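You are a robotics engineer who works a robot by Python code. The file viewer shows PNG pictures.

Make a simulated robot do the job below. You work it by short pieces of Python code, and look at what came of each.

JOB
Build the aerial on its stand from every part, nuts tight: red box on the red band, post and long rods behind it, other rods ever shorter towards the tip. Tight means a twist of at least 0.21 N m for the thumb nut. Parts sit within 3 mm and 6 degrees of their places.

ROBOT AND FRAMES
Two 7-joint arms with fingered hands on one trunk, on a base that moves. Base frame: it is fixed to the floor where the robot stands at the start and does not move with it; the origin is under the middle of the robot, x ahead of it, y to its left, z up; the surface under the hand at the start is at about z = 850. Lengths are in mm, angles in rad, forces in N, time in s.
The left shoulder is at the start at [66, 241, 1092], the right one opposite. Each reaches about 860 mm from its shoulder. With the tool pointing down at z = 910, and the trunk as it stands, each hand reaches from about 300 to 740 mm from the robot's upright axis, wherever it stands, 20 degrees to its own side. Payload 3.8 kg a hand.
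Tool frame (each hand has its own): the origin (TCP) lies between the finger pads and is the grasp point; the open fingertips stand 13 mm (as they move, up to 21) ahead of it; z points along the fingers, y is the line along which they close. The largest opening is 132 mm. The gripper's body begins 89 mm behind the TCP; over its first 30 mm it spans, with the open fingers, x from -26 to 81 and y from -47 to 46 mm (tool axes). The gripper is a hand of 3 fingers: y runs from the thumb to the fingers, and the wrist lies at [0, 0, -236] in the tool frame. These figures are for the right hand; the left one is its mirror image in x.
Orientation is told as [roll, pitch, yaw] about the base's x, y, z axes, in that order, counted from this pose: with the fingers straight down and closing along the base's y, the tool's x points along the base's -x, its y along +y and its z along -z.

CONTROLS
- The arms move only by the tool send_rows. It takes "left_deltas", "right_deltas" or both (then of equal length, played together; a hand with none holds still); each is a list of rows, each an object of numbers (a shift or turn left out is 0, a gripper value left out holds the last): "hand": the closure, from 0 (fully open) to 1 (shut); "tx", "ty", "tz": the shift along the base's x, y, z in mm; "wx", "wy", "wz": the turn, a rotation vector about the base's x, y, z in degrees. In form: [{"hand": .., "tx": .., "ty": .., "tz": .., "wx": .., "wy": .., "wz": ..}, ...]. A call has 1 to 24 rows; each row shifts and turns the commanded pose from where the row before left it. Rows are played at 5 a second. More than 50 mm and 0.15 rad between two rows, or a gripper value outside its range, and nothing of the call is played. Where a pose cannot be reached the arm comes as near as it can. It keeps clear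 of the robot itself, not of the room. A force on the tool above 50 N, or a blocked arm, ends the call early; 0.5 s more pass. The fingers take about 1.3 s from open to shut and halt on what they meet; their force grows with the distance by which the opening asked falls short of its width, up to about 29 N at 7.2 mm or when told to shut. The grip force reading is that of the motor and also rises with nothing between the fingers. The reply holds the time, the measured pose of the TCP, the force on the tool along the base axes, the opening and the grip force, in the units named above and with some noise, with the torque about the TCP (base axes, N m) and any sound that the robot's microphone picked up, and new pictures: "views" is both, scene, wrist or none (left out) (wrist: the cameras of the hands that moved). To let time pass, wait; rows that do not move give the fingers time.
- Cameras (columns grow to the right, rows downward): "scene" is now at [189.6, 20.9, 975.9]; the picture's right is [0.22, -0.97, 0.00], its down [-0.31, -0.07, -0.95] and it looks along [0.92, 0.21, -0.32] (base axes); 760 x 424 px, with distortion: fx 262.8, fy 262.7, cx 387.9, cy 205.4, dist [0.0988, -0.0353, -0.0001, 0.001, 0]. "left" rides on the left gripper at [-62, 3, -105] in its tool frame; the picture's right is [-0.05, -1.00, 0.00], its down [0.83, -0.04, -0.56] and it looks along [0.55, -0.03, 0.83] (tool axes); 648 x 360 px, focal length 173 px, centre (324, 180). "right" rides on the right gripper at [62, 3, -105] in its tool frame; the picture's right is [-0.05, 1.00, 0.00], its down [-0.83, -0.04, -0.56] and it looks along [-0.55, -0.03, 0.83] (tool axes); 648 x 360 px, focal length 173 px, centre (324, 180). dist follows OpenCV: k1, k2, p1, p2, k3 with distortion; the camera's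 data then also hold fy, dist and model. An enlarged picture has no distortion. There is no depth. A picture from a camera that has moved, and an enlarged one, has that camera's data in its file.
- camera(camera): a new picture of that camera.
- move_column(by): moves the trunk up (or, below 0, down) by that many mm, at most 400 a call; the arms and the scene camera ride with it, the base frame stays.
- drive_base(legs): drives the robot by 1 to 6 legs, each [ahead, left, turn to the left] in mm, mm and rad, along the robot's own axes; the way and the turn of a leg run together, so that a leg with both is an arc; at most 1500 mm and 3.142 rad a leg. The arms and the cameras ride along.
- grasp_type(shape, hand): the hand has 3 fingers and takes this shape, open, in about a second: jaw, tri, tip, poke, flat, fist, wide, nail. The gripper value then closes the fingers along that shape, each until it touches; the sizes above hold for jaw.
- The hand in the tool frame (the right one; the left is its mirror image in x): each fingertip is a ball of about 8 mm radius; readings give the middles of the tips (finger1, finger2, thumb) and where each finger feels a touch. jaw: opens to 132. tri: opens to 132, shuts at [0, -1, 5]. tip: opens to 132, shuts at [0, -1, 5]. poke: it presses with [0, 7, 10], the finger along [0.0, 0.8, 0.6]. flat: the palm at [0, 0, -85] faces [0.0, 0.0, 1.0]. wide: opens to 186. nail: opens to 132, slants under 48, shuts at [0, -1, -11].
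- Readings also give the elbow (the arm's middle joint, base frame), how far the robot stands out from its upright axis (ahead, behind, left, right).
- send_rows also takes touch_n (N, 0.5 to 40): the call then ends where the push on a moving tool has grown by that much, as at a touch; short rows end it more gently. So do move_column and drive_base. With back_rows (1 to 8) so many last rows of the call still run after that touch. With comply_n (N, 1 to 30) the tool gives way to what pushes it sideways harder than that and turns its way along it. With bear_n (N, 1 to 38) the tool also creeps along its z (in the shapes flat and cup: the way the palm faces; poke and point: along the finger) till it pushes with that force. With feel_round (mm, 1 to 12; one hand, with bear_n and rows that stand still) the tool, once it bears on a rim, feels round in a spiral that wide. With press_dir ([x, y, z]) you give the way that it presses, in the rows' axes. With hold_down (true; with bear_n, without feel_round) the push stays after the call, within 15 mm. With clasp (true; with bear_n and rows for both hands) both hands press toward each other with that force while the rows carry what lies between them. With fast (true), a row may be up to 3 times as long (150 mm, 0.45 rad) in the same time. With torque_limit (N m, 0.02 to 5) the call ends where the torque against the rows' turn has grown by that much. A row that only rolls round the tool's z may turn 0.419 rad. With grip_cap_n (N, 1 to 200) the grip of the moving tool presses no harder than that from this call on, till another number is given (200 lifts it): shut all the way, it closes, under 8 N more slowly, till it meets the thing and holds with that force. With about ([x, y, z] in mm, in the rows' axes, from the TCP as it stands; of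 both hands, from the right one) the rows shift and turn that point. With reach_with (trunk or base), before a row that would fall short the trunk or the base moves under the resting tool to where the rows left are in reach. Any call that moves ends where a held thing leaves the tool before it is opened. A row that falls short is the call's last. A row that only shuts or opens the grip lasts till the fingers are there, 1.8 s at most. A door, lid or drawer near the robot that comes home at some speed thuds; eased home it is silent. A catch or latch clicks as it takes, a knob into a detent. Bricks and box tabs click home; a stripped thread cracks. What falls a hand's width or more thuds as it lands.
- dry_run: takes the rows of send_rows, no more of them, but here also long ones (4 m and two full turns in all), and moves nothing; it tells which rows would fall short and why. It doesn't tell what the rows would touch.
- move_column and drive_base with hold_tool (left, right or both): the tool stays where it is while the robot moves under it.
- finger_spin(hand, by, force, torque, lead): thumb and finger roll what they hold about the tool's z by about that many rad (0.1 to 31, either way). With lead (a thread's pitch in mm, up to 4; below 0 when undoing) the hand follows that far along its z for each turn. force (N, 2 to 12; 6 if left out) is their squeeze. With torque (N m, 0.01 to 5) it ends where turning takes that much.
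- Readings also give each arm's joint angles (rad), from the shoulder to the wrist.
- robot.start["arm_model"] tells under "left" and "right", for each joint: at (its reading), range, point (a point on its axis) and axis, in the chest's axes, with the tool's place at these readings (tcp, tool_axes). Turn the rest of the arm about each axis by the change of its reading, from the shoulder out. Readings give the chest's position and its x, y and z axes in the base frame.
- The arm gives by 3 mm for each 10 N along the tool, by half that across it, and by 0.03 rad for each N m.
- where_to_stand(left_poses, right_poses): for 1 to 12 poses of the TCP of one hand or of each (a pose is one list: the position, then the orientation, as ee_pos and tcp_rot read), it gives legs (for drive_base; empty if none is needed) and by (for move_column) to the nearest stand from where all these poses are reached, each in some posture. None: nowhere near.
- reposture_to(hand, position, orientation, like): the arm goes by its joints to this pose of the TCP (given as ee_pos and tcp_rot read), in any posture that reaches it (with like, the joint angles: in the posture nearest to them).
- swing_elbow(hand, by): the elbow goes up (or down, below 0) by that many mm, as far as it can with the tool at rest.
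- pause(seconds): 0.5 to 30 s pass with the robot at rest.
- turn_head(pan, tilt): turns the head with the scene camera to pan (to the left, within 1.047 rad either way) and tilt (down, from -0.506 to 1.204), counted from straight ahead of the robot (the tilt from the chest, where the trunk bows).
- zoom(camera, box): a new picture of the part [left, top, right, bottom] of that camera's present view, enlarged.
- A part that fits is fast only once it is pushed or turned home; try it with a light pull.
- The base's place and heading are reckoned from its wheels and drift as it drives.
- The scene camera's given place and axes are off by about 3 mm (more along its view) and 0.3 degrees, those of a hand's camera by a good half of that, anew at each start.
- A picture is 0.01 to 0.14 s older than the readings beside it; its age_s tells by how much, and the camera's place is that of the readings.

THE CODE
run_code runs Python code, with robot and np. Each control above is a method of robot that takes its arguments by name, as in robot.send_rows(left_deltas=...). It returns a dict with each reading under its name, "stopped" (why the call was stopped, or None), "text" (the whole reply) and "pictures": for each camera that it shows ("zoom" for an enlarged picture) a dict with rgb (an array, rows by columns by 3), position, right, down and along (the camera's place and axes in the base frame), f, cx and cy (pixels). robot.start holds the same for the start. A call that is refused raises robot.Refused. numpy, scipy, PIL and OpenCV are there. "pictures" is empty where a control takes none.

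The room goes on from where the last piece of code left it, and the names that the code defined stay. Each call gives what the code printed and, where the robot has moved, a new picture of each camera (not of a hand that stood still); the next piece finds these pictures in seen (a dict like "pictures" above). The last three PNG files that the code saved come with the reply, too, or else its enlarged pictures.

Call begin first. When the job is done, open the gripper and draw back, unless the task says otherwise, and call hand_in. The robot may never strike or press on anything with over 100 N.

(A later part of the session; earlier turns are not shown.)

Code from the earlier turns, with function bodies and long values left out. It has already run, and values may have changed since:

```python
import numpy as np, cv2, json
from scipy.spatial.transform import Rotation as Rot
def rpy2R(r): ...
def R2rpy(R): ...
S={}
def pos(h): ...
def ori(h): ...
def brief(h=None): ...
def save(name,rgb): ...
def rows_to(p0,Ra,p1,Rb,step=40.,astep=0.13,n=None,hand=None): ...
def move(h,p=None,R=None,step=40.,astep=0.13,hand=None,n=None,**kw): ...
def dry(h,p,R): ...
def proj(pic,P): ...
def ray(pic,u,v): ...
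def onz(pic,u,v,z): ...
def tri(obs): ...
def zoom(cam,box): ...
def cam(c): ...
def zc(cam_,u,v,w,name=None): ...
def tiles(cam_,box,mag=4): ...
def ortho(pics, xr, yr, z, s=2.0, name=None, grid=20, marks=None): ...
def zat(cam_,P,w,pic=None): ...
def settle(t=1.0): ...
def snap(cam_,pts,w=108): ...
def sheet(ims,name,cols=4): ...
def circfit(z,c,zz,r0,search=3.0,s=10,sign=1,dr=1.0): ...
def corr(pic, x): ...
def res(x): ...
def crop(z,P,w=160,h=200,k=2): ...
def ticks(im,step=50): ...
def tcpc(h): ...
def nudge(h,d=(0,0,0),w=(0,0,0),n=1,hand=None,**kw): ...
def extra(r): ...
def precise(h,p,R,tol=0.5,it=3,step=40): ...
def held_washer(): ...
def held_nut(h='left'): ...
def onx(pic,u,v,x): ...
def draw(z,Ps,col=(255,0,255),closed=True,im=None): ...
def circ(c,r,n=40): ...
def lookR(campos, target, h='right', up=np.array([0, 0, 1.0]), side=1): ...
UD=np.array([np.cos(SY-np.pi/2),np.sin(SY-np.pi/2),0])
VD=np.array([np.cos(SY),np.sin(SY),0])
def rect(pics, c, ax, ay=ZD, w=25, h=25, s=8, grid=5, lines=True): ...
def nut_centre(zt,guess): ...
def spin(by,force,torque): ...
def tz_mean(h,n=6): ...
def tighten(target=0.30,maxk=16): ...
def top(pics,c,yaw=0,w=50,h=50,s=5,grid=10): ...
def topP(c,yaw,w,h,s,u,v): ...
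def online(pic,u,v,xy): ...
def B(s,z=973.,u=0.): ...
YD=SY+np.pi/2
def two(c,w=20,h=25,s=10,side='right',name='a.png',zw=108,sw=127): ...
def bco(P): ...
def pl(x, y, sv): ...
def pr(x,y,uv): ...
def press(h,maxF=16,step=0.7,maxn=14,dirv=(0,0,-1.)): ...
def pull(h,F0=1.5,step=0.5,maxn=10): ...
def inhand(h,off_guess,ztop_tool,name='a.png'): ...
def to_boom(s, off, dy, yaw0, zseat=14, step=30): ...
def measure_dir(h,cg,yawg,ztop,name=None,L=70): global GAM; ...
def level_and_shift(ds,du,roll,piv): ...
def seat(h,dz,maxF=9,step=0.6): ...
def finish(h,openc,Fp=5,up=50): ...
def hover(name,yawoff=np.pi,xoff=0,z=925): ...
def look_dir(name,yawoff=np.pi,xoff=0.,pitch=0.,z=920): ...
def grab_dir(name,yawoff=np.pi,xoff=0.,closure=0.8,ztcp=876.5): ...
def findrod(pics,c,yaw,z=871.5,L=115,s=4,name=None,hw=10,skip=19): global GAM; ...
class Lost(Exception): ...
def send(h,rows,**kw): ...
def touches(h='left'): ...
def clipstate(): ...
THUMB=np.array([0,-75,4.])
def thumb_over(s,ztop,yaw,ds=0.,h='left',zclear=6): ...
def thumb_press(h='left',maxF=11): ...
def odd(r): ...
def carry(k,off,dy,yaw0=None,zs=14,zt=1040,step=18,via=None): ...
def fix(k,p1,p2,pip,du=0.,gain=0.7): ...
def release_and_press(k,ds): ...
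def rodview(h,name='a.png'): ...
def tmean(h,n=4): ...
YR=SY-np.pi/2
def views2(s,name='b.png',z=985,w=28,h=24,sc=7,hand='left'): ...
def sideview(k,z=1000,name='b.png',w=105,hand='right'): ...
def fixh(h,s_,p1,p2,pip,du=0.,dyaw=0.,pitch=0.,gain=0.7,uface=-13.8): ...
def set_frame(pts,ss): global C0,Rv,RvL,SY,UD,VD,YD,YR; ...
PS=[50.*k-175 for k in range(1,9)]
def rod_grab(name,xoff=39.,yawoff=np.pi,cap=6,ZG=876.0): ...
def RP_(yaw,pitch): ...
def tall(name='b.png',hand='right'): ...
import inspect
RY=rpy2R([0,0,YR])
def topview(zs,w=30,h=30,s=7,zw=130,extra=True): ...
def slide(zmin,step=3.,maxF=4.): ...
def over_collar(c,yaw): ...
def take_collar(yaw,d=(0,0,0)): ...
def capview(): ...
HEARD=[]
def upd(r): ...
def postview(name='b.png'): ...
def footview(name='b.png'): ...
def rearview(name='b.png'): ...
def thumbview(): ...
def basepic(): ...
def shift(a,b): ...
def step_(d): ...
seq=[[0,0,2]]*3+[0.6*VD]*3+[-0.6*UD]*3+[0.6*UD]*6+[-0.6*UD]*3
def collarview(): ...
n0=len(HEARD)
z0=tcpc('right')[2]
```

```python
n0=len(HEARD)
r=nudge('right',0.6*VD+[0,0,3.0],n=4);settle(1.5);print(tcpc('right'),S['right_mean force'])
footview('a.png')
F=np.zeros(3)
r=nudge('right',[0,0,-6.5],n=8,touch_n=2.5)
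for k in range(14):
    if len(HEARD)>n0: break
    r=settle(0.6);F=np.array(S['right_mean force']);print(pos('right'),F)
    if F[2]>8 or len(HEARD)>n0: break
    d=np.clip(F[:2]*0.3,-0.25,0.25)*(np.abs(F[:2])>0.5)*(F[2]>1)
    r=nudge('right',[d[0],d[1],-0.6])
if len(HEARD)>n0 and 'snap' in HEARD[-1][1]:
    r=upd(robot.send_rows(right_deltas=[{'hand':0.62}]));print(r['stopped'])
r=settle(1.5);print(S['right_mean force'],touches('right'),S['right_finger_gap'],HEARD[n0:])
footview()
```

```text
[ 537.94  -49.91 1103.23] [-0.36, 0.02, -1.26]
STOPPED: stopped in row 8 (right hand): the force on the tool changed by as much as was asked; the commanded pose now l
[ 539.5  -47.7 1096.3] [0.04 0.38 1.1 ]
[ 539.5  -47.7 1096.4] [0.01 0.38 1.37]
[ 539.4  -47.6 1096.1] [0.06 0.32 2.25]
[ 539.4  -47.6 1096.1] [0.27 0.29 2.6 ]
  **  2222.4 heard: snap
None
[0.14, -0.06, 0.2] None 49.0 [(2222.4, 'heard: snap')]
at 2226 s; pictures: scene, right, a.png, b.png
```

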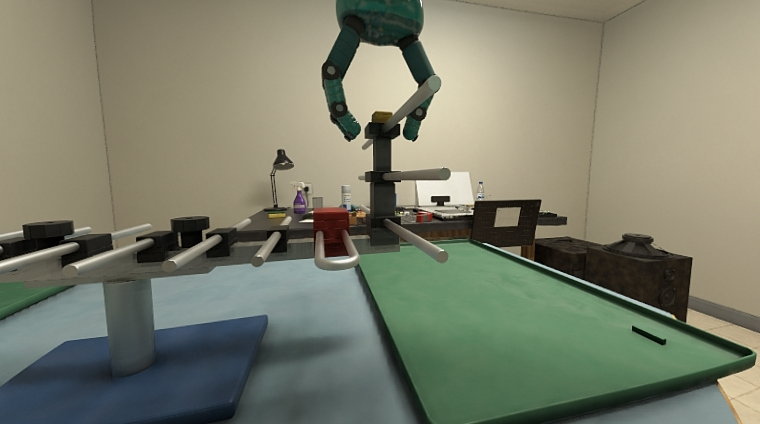

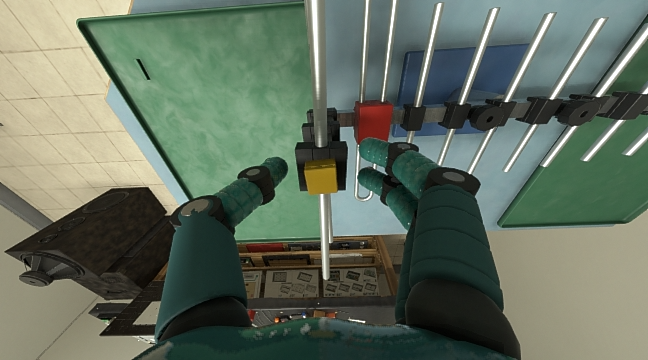

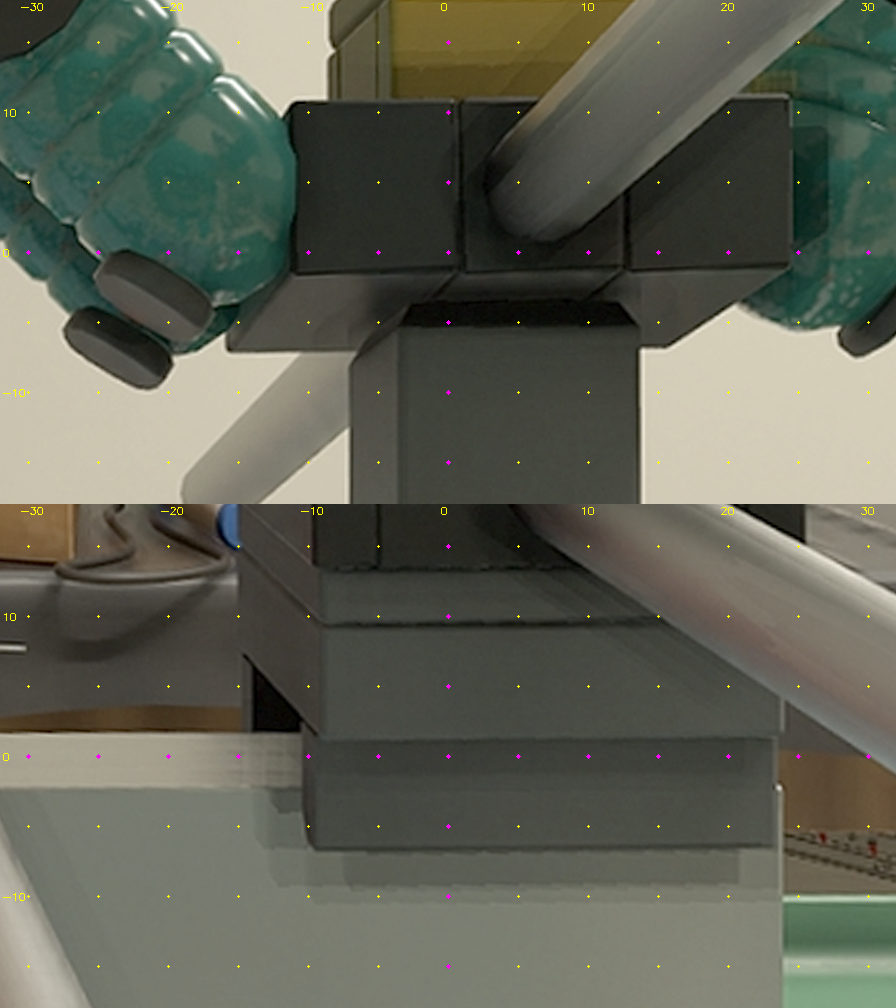

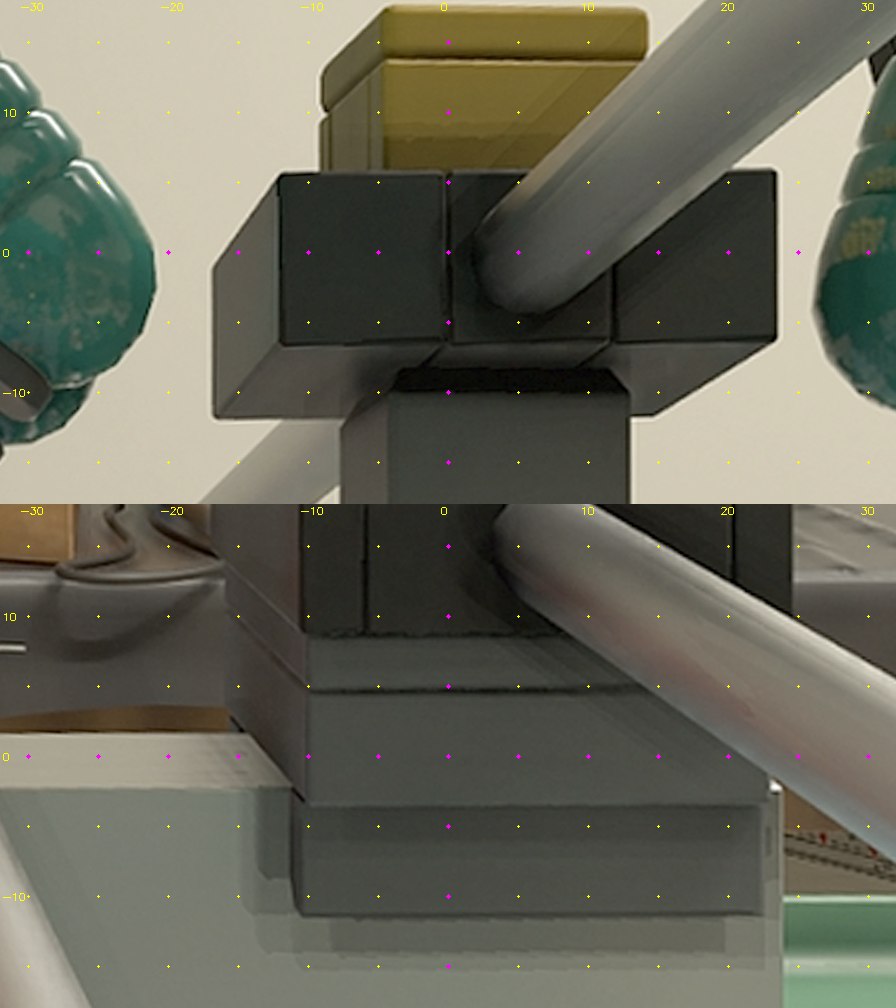

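```python
n0=len(HEARD)
r=nudge('right',[0,0,2.0],n=2);settle(0.8)
r=send('right',[{'hand':0.71}]);settle(0.6)
collarview()
```

```text
[ 538.84  -48.49 1099.05] [0.42, 0.34, 0.24] [-0.   -0.    0.11]
at 2229 s; pictures: scene, right, a.png
```

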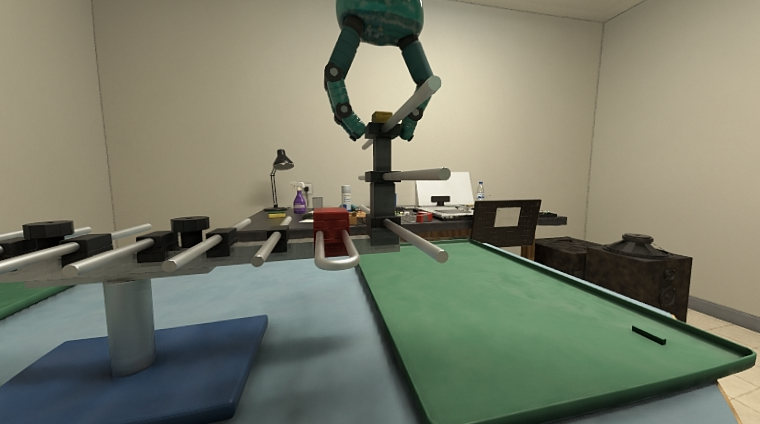

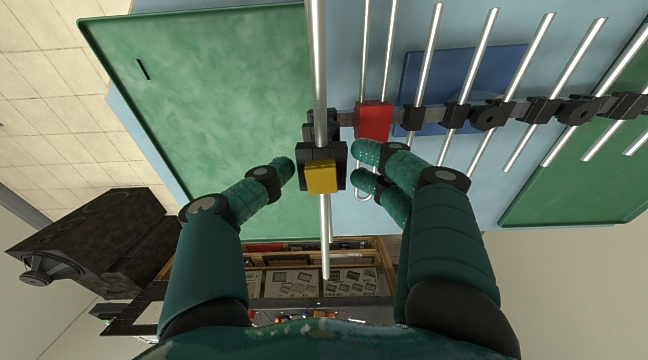

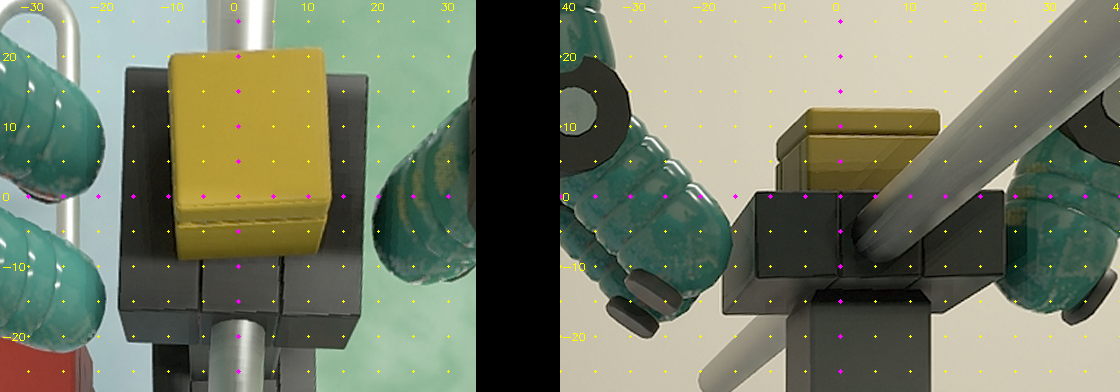

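```python
n0=len(HEARD)
r=send('right',[{'hand':1.0}],grip_cap_n=4);settle(1.0)
print(S['right_finger_gap'],S['right_finger_force'],S['right_mean force'],tcpc('right'))
z0=tcpc('right')[2];held=False
for k in range(10):
    if len(HEARD)>n0: break
    r=nudge('right',[0,0,0.5]);r=settle(0.6);F=np.array(S['right_mean force']);t=tcpc('right');print(t,F)
    if F[2]<-2.2: held=True;break
    if t[2]>z0+3: break
footview('a.png')
if held and len(HEARD)==n0:
    r=upd(robot.send_rows(right_deltas=[{'hand':0.62}]));print(r['stopped']);settle(1.0);footview()
print(held,HEARD[n0:])
```

```text
31.9 3.9 [0.24, -0.46, -0.34] [ 538.94  -48.59 1098.95]
[ 538.84  -48.59 1098.95] [ 0.08 -0.09 -0.35]
[ 538.54  -49.51 1098.13] [-0.22  0.46 -0.84]
[ 538.64  -49.61 1099.63] [ 0.14  0.   -0.88]
[ 538.64  -49.61 1099.63] [-0.27 -0.28 -1.27]
[ 540.44  -49.01 1099.83] [ 0.09  0.   -2.4 ]
None
True []
at 2238 s; pictures: scene, right, a.png, b.png
```

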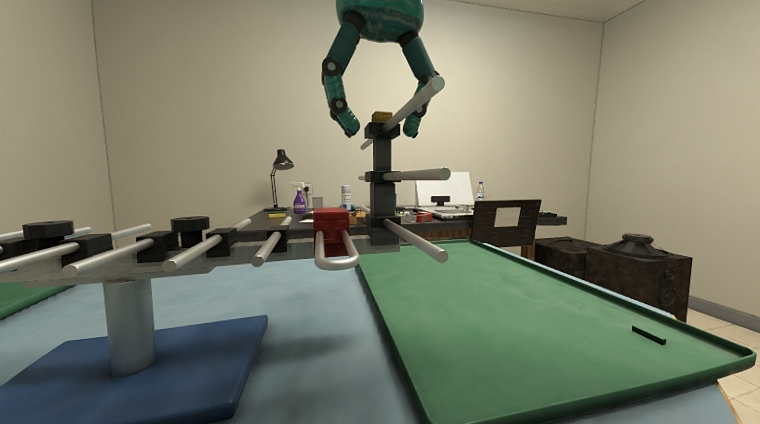

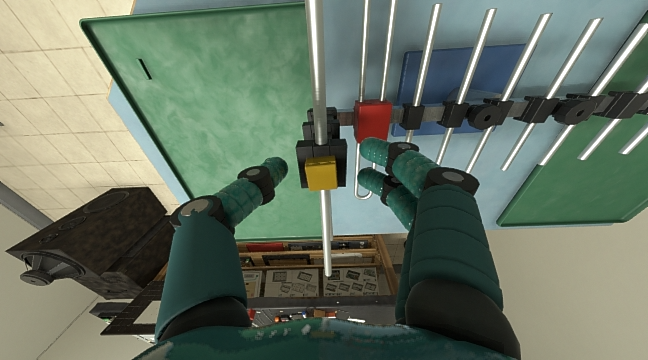

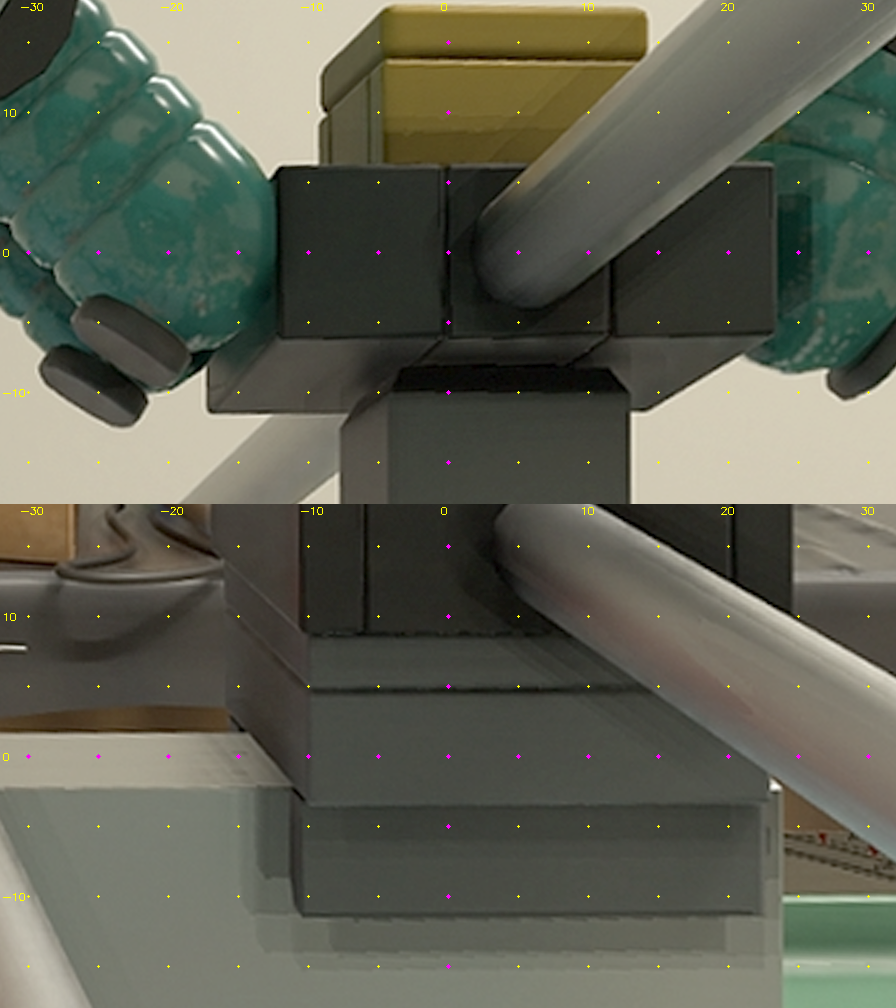

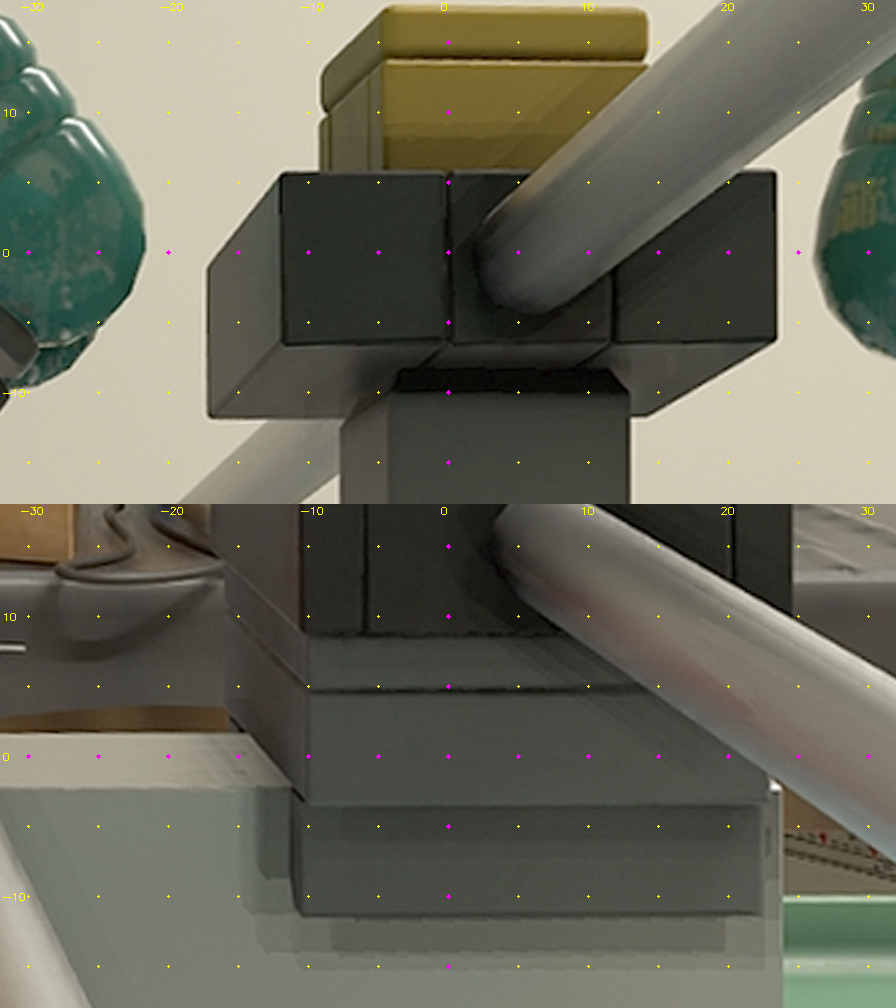

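```python
r=nudge('right',[0,0,60],n=8);settle(0.5)
r=send('right',[{'hand':0.0}])
r=move('right',B(-215,1200,20),RY,step=20);settle(0.8)
T1=tiles('right',[200,0,648,260],4)
save('a.png',top(T1,B(-150,985),YR,w=150,h=130,s=3.6,grid=10))
print(PS,HEARD)
import types
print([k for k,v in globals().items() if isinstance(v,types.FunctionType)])
```

```text
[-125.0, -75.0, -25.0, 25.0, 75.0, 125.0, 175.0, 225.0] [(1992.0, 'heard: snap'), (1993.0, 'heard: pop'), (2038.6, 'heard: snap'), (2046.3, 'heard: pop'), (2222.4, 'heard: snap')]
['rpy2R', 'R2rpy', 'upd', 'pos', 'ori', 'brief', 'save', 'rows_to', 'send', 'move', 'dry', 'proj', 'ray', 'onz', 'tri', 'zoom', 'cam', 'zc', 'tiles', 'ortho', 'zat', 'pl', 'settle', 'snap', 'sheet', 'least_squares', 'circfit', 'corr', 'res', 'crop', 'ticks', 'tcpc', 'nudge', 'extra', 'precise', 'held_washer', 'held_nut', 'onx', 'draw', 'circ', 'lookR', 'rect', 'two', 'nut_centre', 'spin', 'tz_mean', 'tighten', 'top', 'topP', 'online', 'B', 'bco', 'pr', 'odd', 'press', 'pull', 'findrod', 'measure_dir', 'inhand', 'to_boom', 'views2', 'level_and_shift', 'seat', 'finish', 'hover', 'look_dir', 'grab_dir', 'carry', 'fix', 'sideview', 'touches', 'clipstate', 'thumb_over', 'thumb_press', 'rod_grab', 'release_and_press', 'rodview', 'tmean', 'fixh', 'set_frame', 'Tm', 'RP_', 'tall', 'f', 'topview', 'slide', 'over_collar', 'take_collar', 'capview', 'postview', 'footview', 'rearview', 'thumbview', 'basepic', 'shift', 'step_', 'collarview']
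at 2245 s; pictures: scene, right, a.png
```

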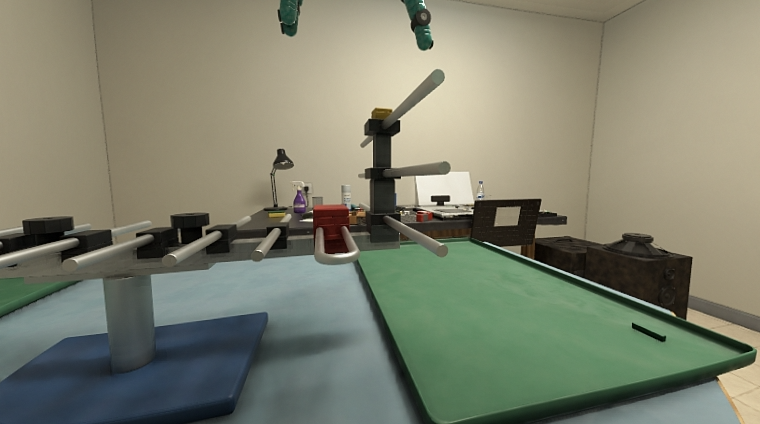

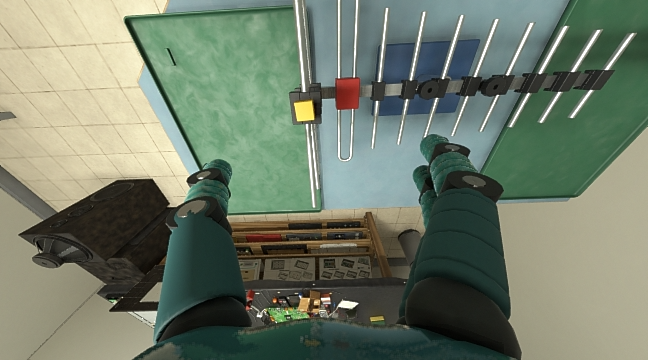

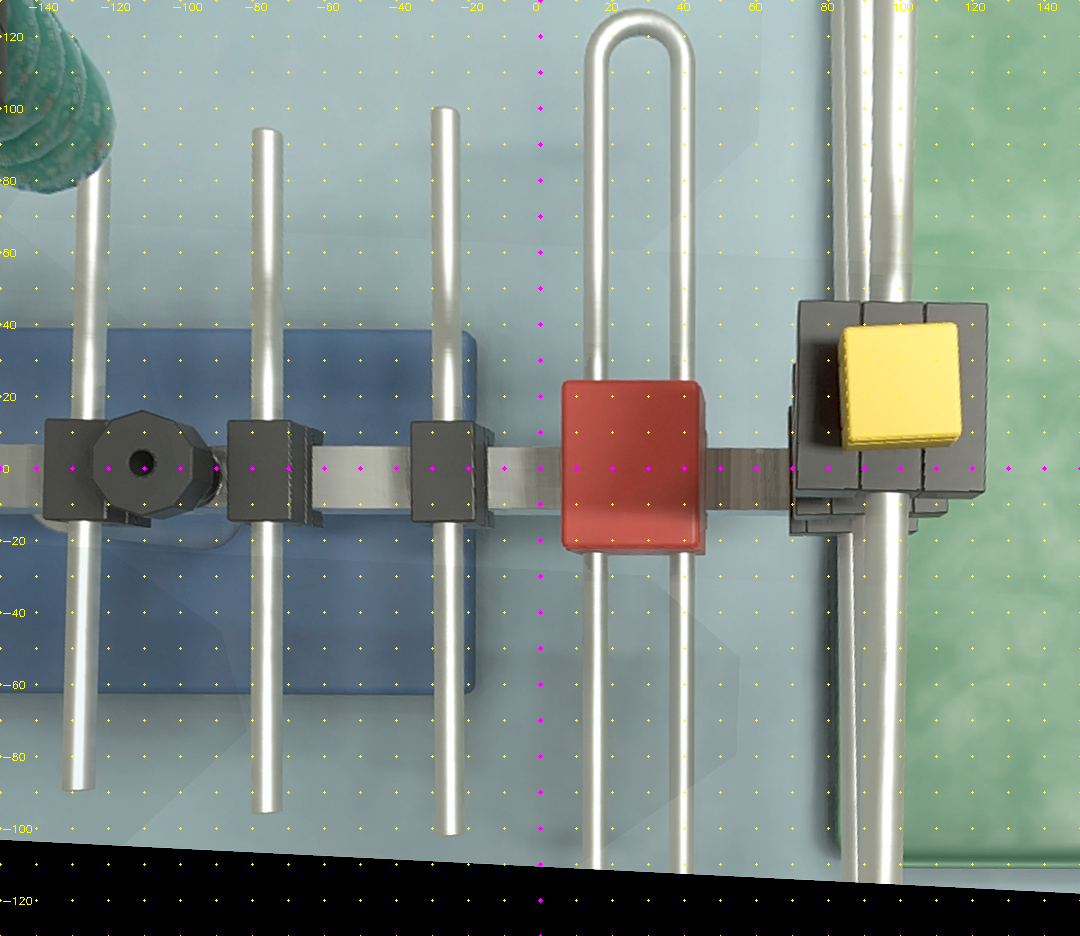

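```python
def tilt_test(s,zrod,u,h='right',L=90,Fmax=0.8):
    sg=1 if h=='right' else -1
    R=Rot.from_rotvec(sg*0.24*UD).as_matrix()@rpy2R([0,0,YR if h=='right' else YD])
    tg=B(s,zrod+8.3+4,u)-R@THUMB
    d=B(s,980,-50)-cam('scene')['position'];pan=np.arctan2(d[1],d[0])-S['robot x, y, heading'][2]
    upd(robot.turn_head(pan=float(np.clip(pan,-1,1)),tilt=0.1))
    move(h,[tg[0],tg[1],max(pos(h)[2],tg[2]+30)],R,step=25)
    precise(h,tg+[0,0,12],R,it=1,step=15);precise(h,tg,R,it=1,step=5)
    r=settle(1.0);F0=np.array(S[h+'_mean force']);n0=len(HEARD)
    def pic():
        p=zat('scene',B(s,zrod-4,-L*0.6),190);return rect(p,B(s,zrod,-L),-VD,w=40,h=22,s=6,grid=5)
    A=pic();z0=tcpc(h)[2];F=F0*0
    for k in range(14):
        nudge(h,[0,0,-1.2 if k<2 else -0.6]);settle(0.7);F=np.array(S[h+'_mean force'])-F0
        if F[2]>Fmax or len(HEARD)>n0: break
    Bp=pic();print(s,'steps',k+1,'dz',round(tcpc(h)[2]-z0,1),'F',F,touches(h),HEARD[n0:])
    nudge(h,[0,0,35],n=4)
    return [A,Bp]
r=move('right',B(-60,1180,-28),RY,step=25)
o=tilt_test(-125,984.5,-29,L=100)
sheet(o,'a.png',2)
```

```text
-125 steps 1 dz 0.6 F [-0.13 -0.17  0.89] [-, -, [-0.4, -75.7, 12.1]] []
at 2260 s; pictures: scene, right, a.png
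```

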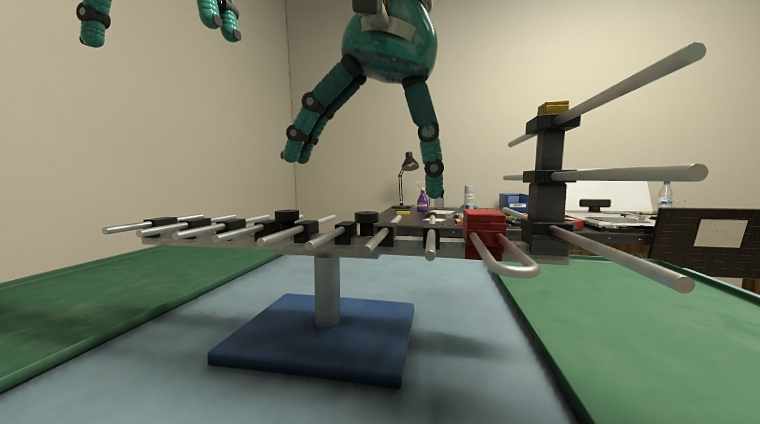

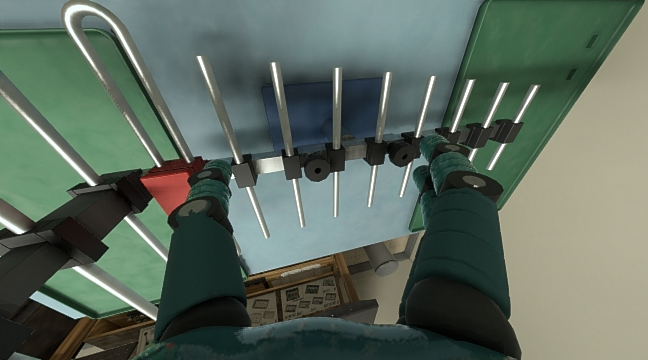

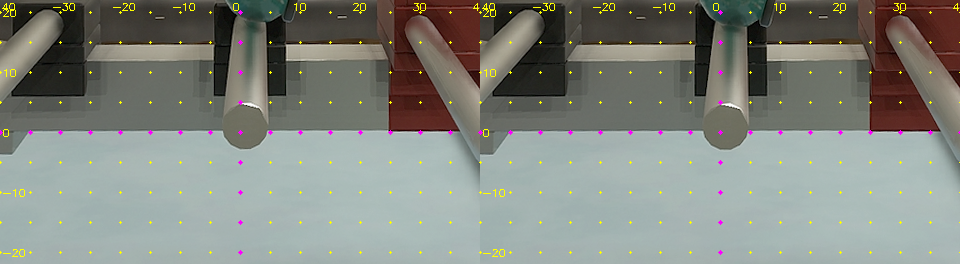

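```python
out=[]
for s_,L in ((-75,94),(-25,88),(25,81)):
    out+=tilt_test(s_,988,-29,L=L)
sheet(out,'a.png',2)
```

```text
-75 steps 6 dz -3.6 F [0.01 0.06 0.97] [-, -, [0.0, -77.2, 12.2]] []
-25 steps 6 dz -4.2 F [0.45 0.28 1.34] [-, -, [0.2, -76.0, 11.6]] []
STOPPED: stopped in row 2 (left hand): the arm was blocked (hand on the other arm); the commanded pose is now the measu
   >> ['right hand out of reach, approached as far as the arm can: row 2 (row 2: the arm would meet the other arm; short by 8.0 mm and 0.017 rad)', 'stops so far: 1']
Traceback (most recent call last):
  File "code236", line 8, in tilt_test
    precise(h,tg+[0,0,12],R,it=1,step=15);precise(h,tg,R,it=1,step=5)
    ~~~~~~~^^^^^^^^^^^^^^^^^^^^^^^^^^^^^^
  File "code31", line 6, in precise
    move(h,p,R,step=step);settle(0.7)
    ~~~~^^^^^^^^^^^^^^^^^
  File "code3", line 24, in move
    return send(h,rows_to(pos(h),ori(h),p,R,step,astep,n,hand),**kw)
  File "code95", line 10, in send
    if 'touch_n' not in kw and 'torque_limit' not in kw and 'bear_n' not in kw: odd(r);raise Lost(r['stopped'])
                                                                                       ^^^^^^^^^^^^^^^^^^^^^^^^
Lost: stopped in row 2 (left hand): the arm was blocked (hand on the other arm); the commanded pose is now the measured one
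at 2296 s; pictures: scene, right, left, 4260_zoom.png, 4279_zoom.png, 4294_zoom.png
```

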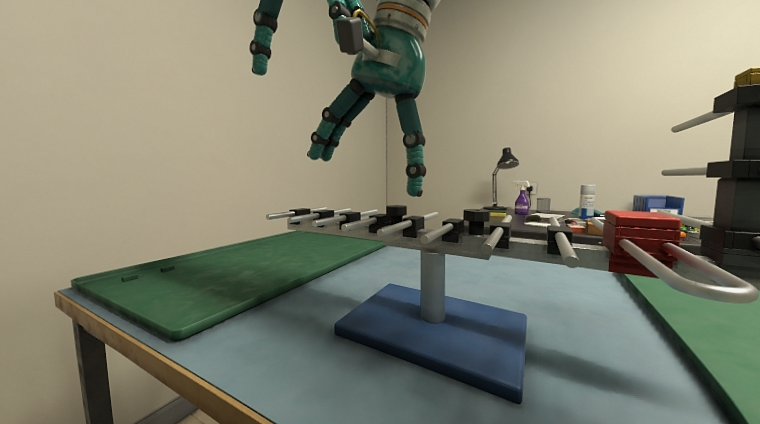

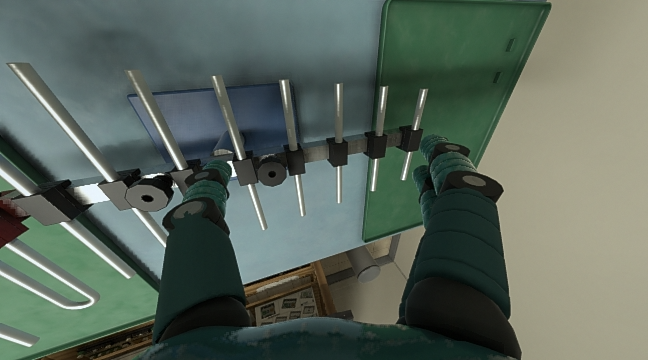

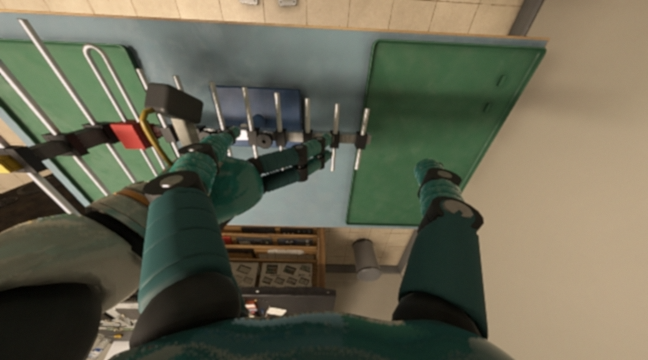

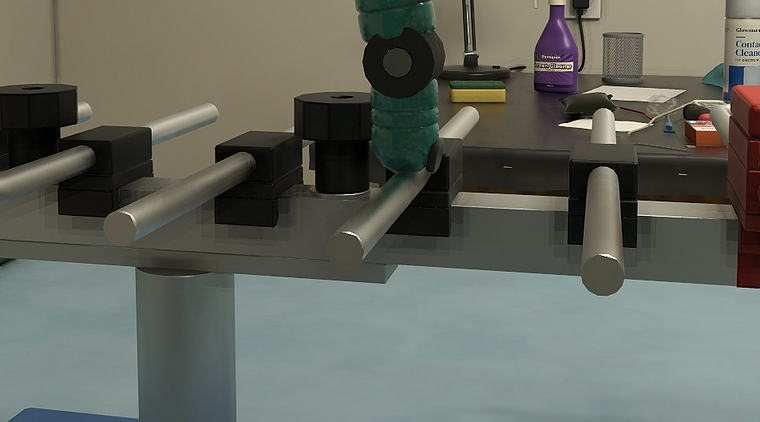

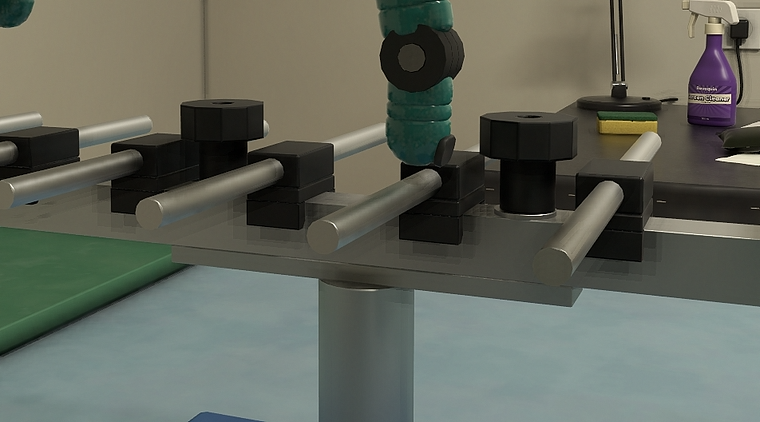

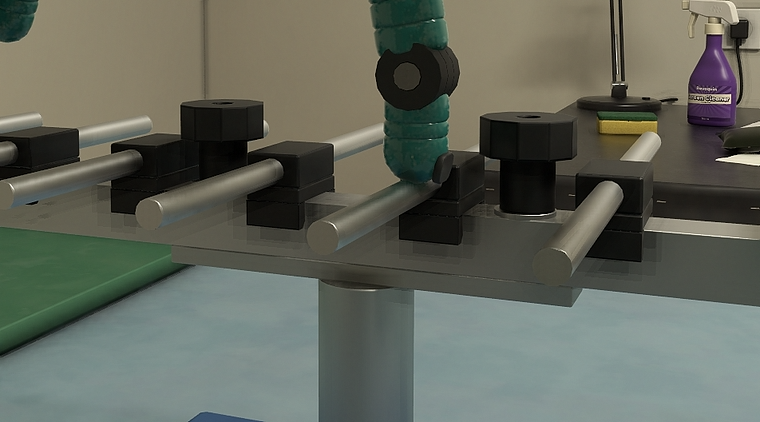

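```python
r=settle(0.5);print(r['text'][:1500])
r=upd(robot.send_rows(left_deltas=[dict(tx=float(VD[0]*10),ty=float(VD[1]*10))]*4));print(r['stopped']);odd(r)
if not r['stopped']:
    r=nudge('left',VD*140,n=5);odd(r)
settle(0.6);print(pos('left'),pos('right'),HEARD[-1:])
sheet(out,'a.png',2)
```

```text
time_s: 2296.5
left_ee_pos: [440.2, 329.0, 1188.6]
left_tcp_rot: [0.0, -0.007, -3.04]
left_contact_force: [-3.3, 0.1, 0.4]
left_mean force: [-4.42, 3.1, 0.31]
left_ft_torque: [-0.07, -0.03, -0.31]
left_finger_gap: 131.1
left_finger_force: 0.1
left_shape: jaw
left_fingertips: [[-12.7, 73.9, 5.7], [12.1, 83.8, 0.9], [-0.9, -75.7, 3.7]]
left_touch: [-, [16.0, 91.3, -2.6], -]
left_joint angles: [2.224, 1.463, -1.215, 1.663, 2.051, -2.018, -0.763]
left_elbow: [223.3, 479.4, 1287.5]
right_ee_pos: [478.5, 268.9, 1051.2]
right_tcp_rot: [0.301, 0.031, 0.122]
right_contact_force: [4.0, -0.7, -0.8]
right_mean force: [4.58, -3.55, 0.05]
right_ft_torque: [0.21, 0.51, 0.14]
right_finger_gap: 131.3
right_finger_force: 0.0
right_shape: jaw
right_fingertips: [[11.7, 74.1, 5.5], [-12.0, 74.9, 5.4], [0.8, -74.8, 4.2]]
right_joint angles: [2.278, 0.178, -1.375, 0.932, 2.028, -1.367, -0.33]
right_elbow: [406.2, -84.0, 1245.2]
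trunk travel left (down, up): [-431.0, 51.0]
robot x, y, heading: [50.5, -19.3, 0.122]
stands out: [515.0, 280.0, 544.0, 312.0]
chest position: [69.8, -18.4, 1133.4]
chest axes: [[0.9387, 0.1133, -0.3256], [-0.1199, 0.9928, 0.0], [0.3233, 0.039, 0.9455]]
head pan, tilt: [0.504, 0.098]
stops so far: 1
None
   >> ['stops so far: 1']
   >> ['stops so far: 1']
[ 419.4  506.8 1188.4] [ 477.6  270.4 1052.1] [(2222.4, 'heard: snap')]
at 2300 s; pictures: scene, left, a.png
```

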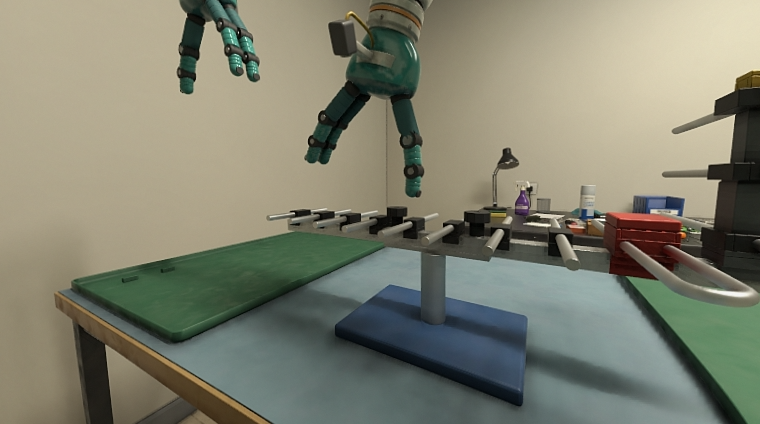

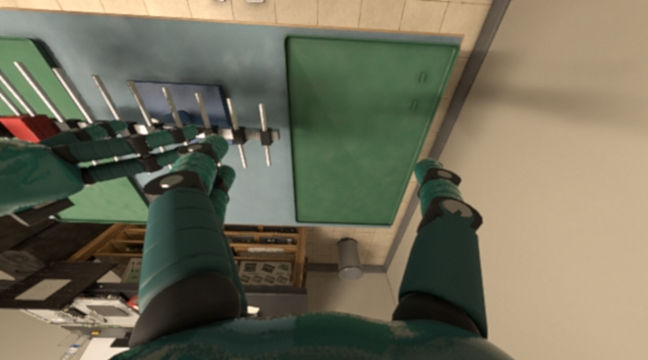

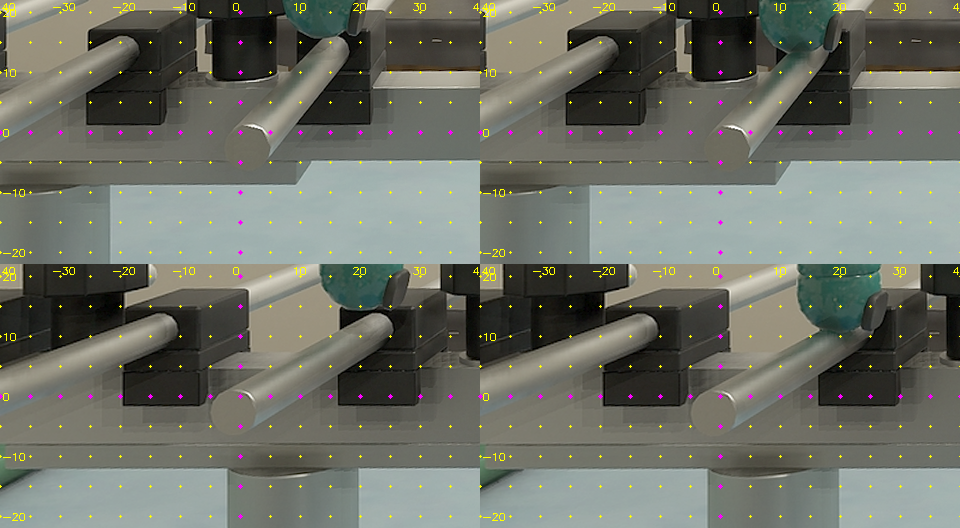

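```python
print(S['right_mean force'],S['left_mean force'],S['left_fingertips'])
out=tilt_test(25,988,-29,L=81)
nudge('right',[0,0,25],n=2)
out+=tilt_test(-164,988.5,-38,L=115)
sheet(out,'a.png',2)
```

```text
[-0.04, -0.25, 0.17] [-0.03, -0.26, 0.42] [[-12.7, 73.9, 5.7], [11.4, 74.3, 5.5], [-0.9, -75.7, 3.7]]
25 steps 3 dz -2.3 F [-0.24 -0.64  0.82] None []
-164 steps 6 dz -5.5 F [0.22 0.6  1.1 ] [-, -, [0.7, -78.2, 10.5]] []
at 2333 s; pictures: scene, right, a.png
```

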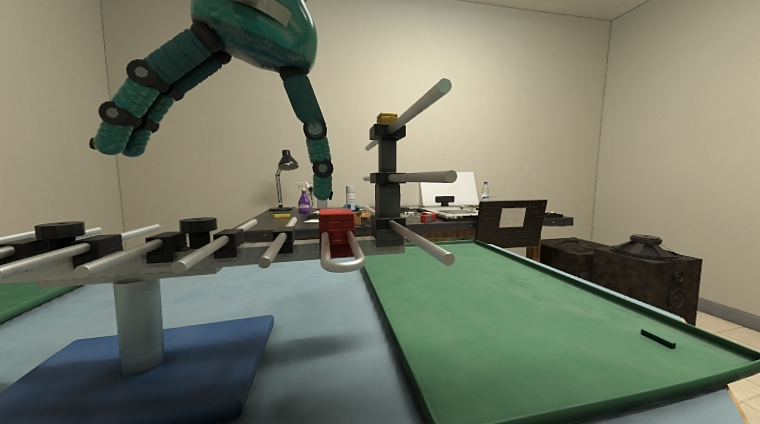

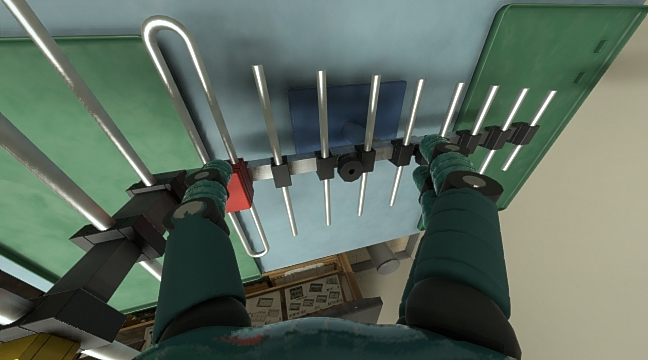

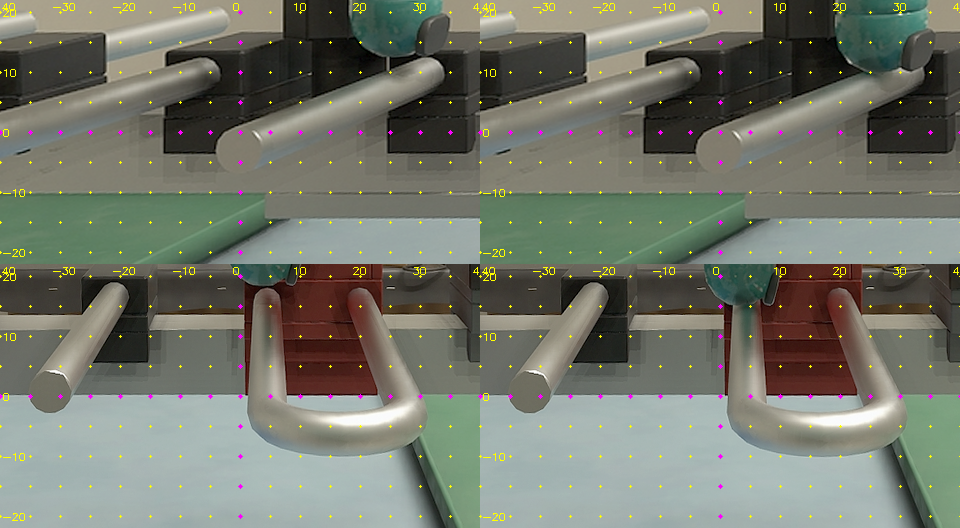

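```python
p=pos('right');r=move('right',[p[0],p[1],1210],ori('right'),step=25)
r=move('right',B(-300,1210,-38),RY,step=30)
r=move('right',[480,-330,1130],RY,step=30)
print(pos('right'),pos('left'))
src=inspect.getsource(tilt_test).replace("if F[2]>Fmax or len(HEARD)>n0: break","if (F[2]>Fmax and touches(h)) or F[2]>1.6 or len(HEARD)>n0: break")
exec(src)
RL=Rot.from_rotvec(-0.24*UD).as_matrix()@rpy2R([0,0,YD])
for s_ in (225,25): 
    tg=B(s_,1000,-29)-RL@THUMB;print(tg,dry('left',tg,RL))
```

```text
[ 480.2 -330.4 1129.2] [ 420.5  507.6 1187.6]
[ 464.65  332.57 1021.71] every row is in reach
left fingertips at the last pose, as now bent (base frame): [[461.0, 259.0, 1036.0], [484.0, 262.0, 1036.0], [455.0, 405.0, 1002.0]]
[ 488.59  134.01 1021.71] every row is in reach
left fingertips at the last pose, as now bent (base frame): [[484.0, 61.0, 1036.0], [508.0, 64.0, 1036.0], [479.0, 206.0, 1002.0]]
at 2339 s; pictures: scene, right
```

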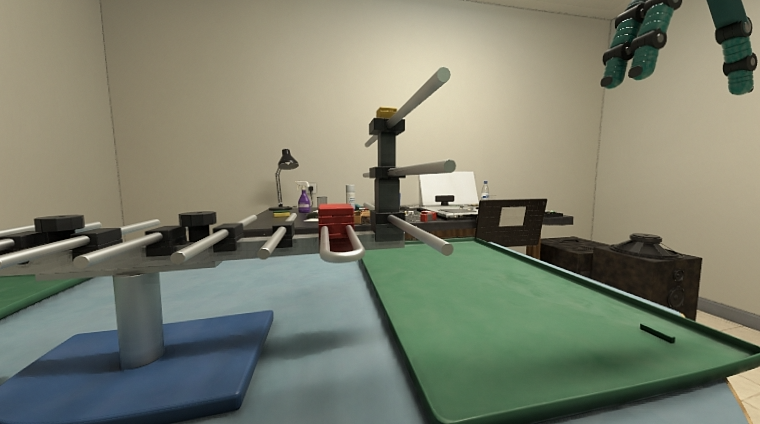

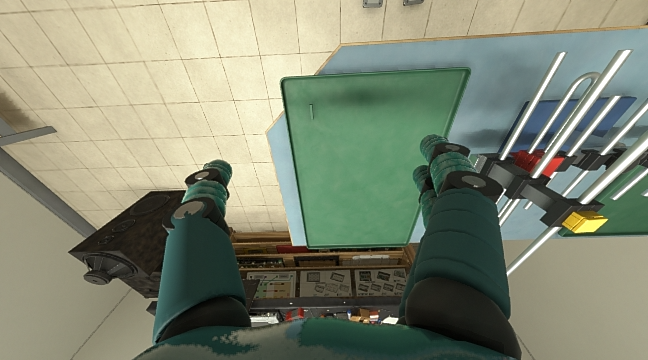

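```python
out=[]
for s_,L in ((225,58),(175,64),(125,70)):
    out+=tilt_test(s_,988,-29,h='left',L=L)
sheet(out,'a.png',2)
```

```text
225 steps 6 dz -3.0 F [-0.03 -0.21  1.01] [-, -, [1.1, -77.2, 11.5]] []
175 steps 5 dz -3.3 F [-0.44 -0.99  1.23] [-, -, [0.5, -77.5, 12.3]] []
125 steps 3 dz -4.2 F [ 0.01 -0.57  1.16] None []
at 2390 s; pictures: scene, left, a.png
```

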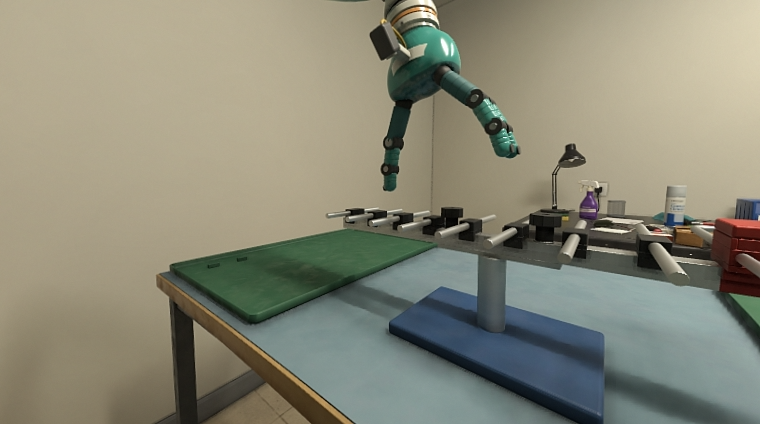

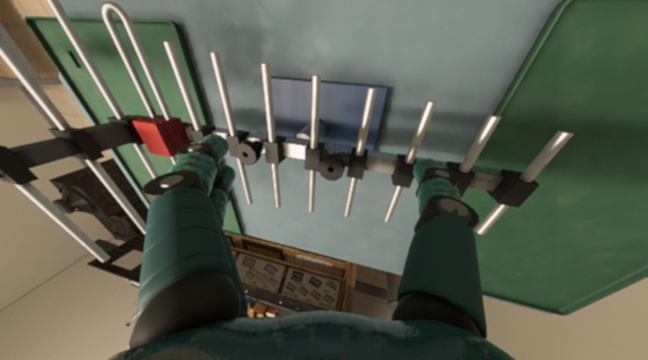

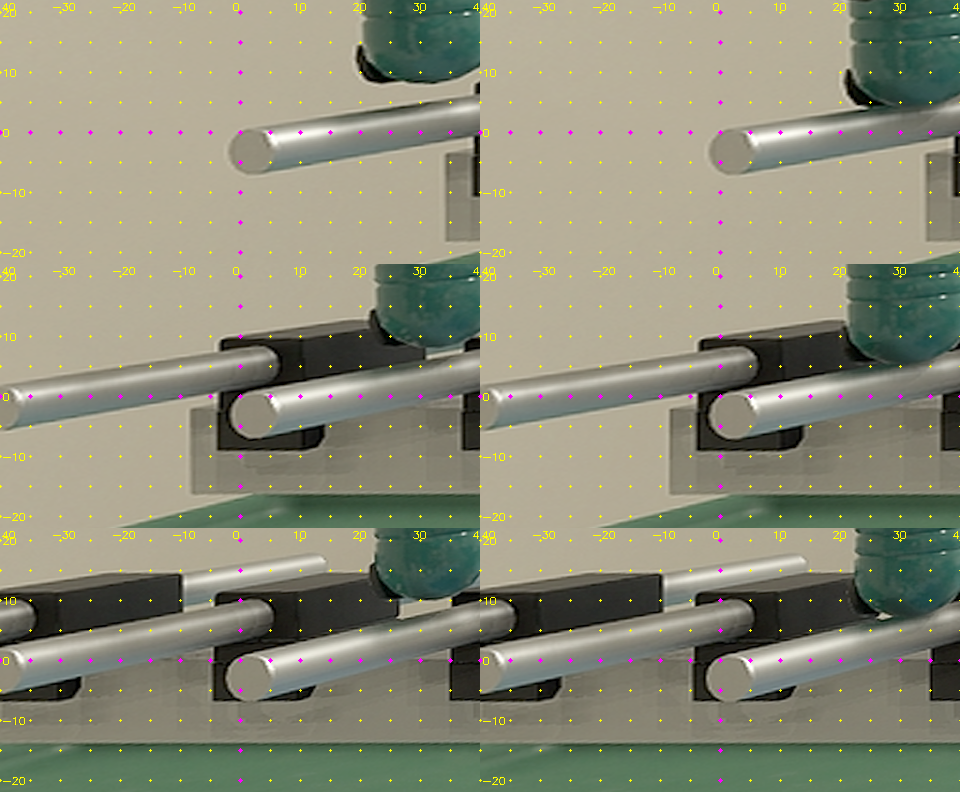

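```python
out=[]
for s_,L in ((125,70),(75,75),(25,81)):
    out+=tilt_test(s_,988,-29,h='left',L=L,Fmax=1.15)
sheet(out,'a.png',2)
```

```text
125 steps 7 dz -5.8 F [ 0.11 -0.31  1.61] [-, -, [0.0, -78.8, 11.7]] []
75 steps 8 dz -4.9 F [-0.23 -0.69  1.17] [-, -, [-0.4, -77.7, 12.0]] []
25 steps 7 dz -3.7 F [ 0.56 -0.83  1.17] [-, -, [0.5, -77.8, 11.2]] []
at 2448 s; pictures: scene, left, a.png
```

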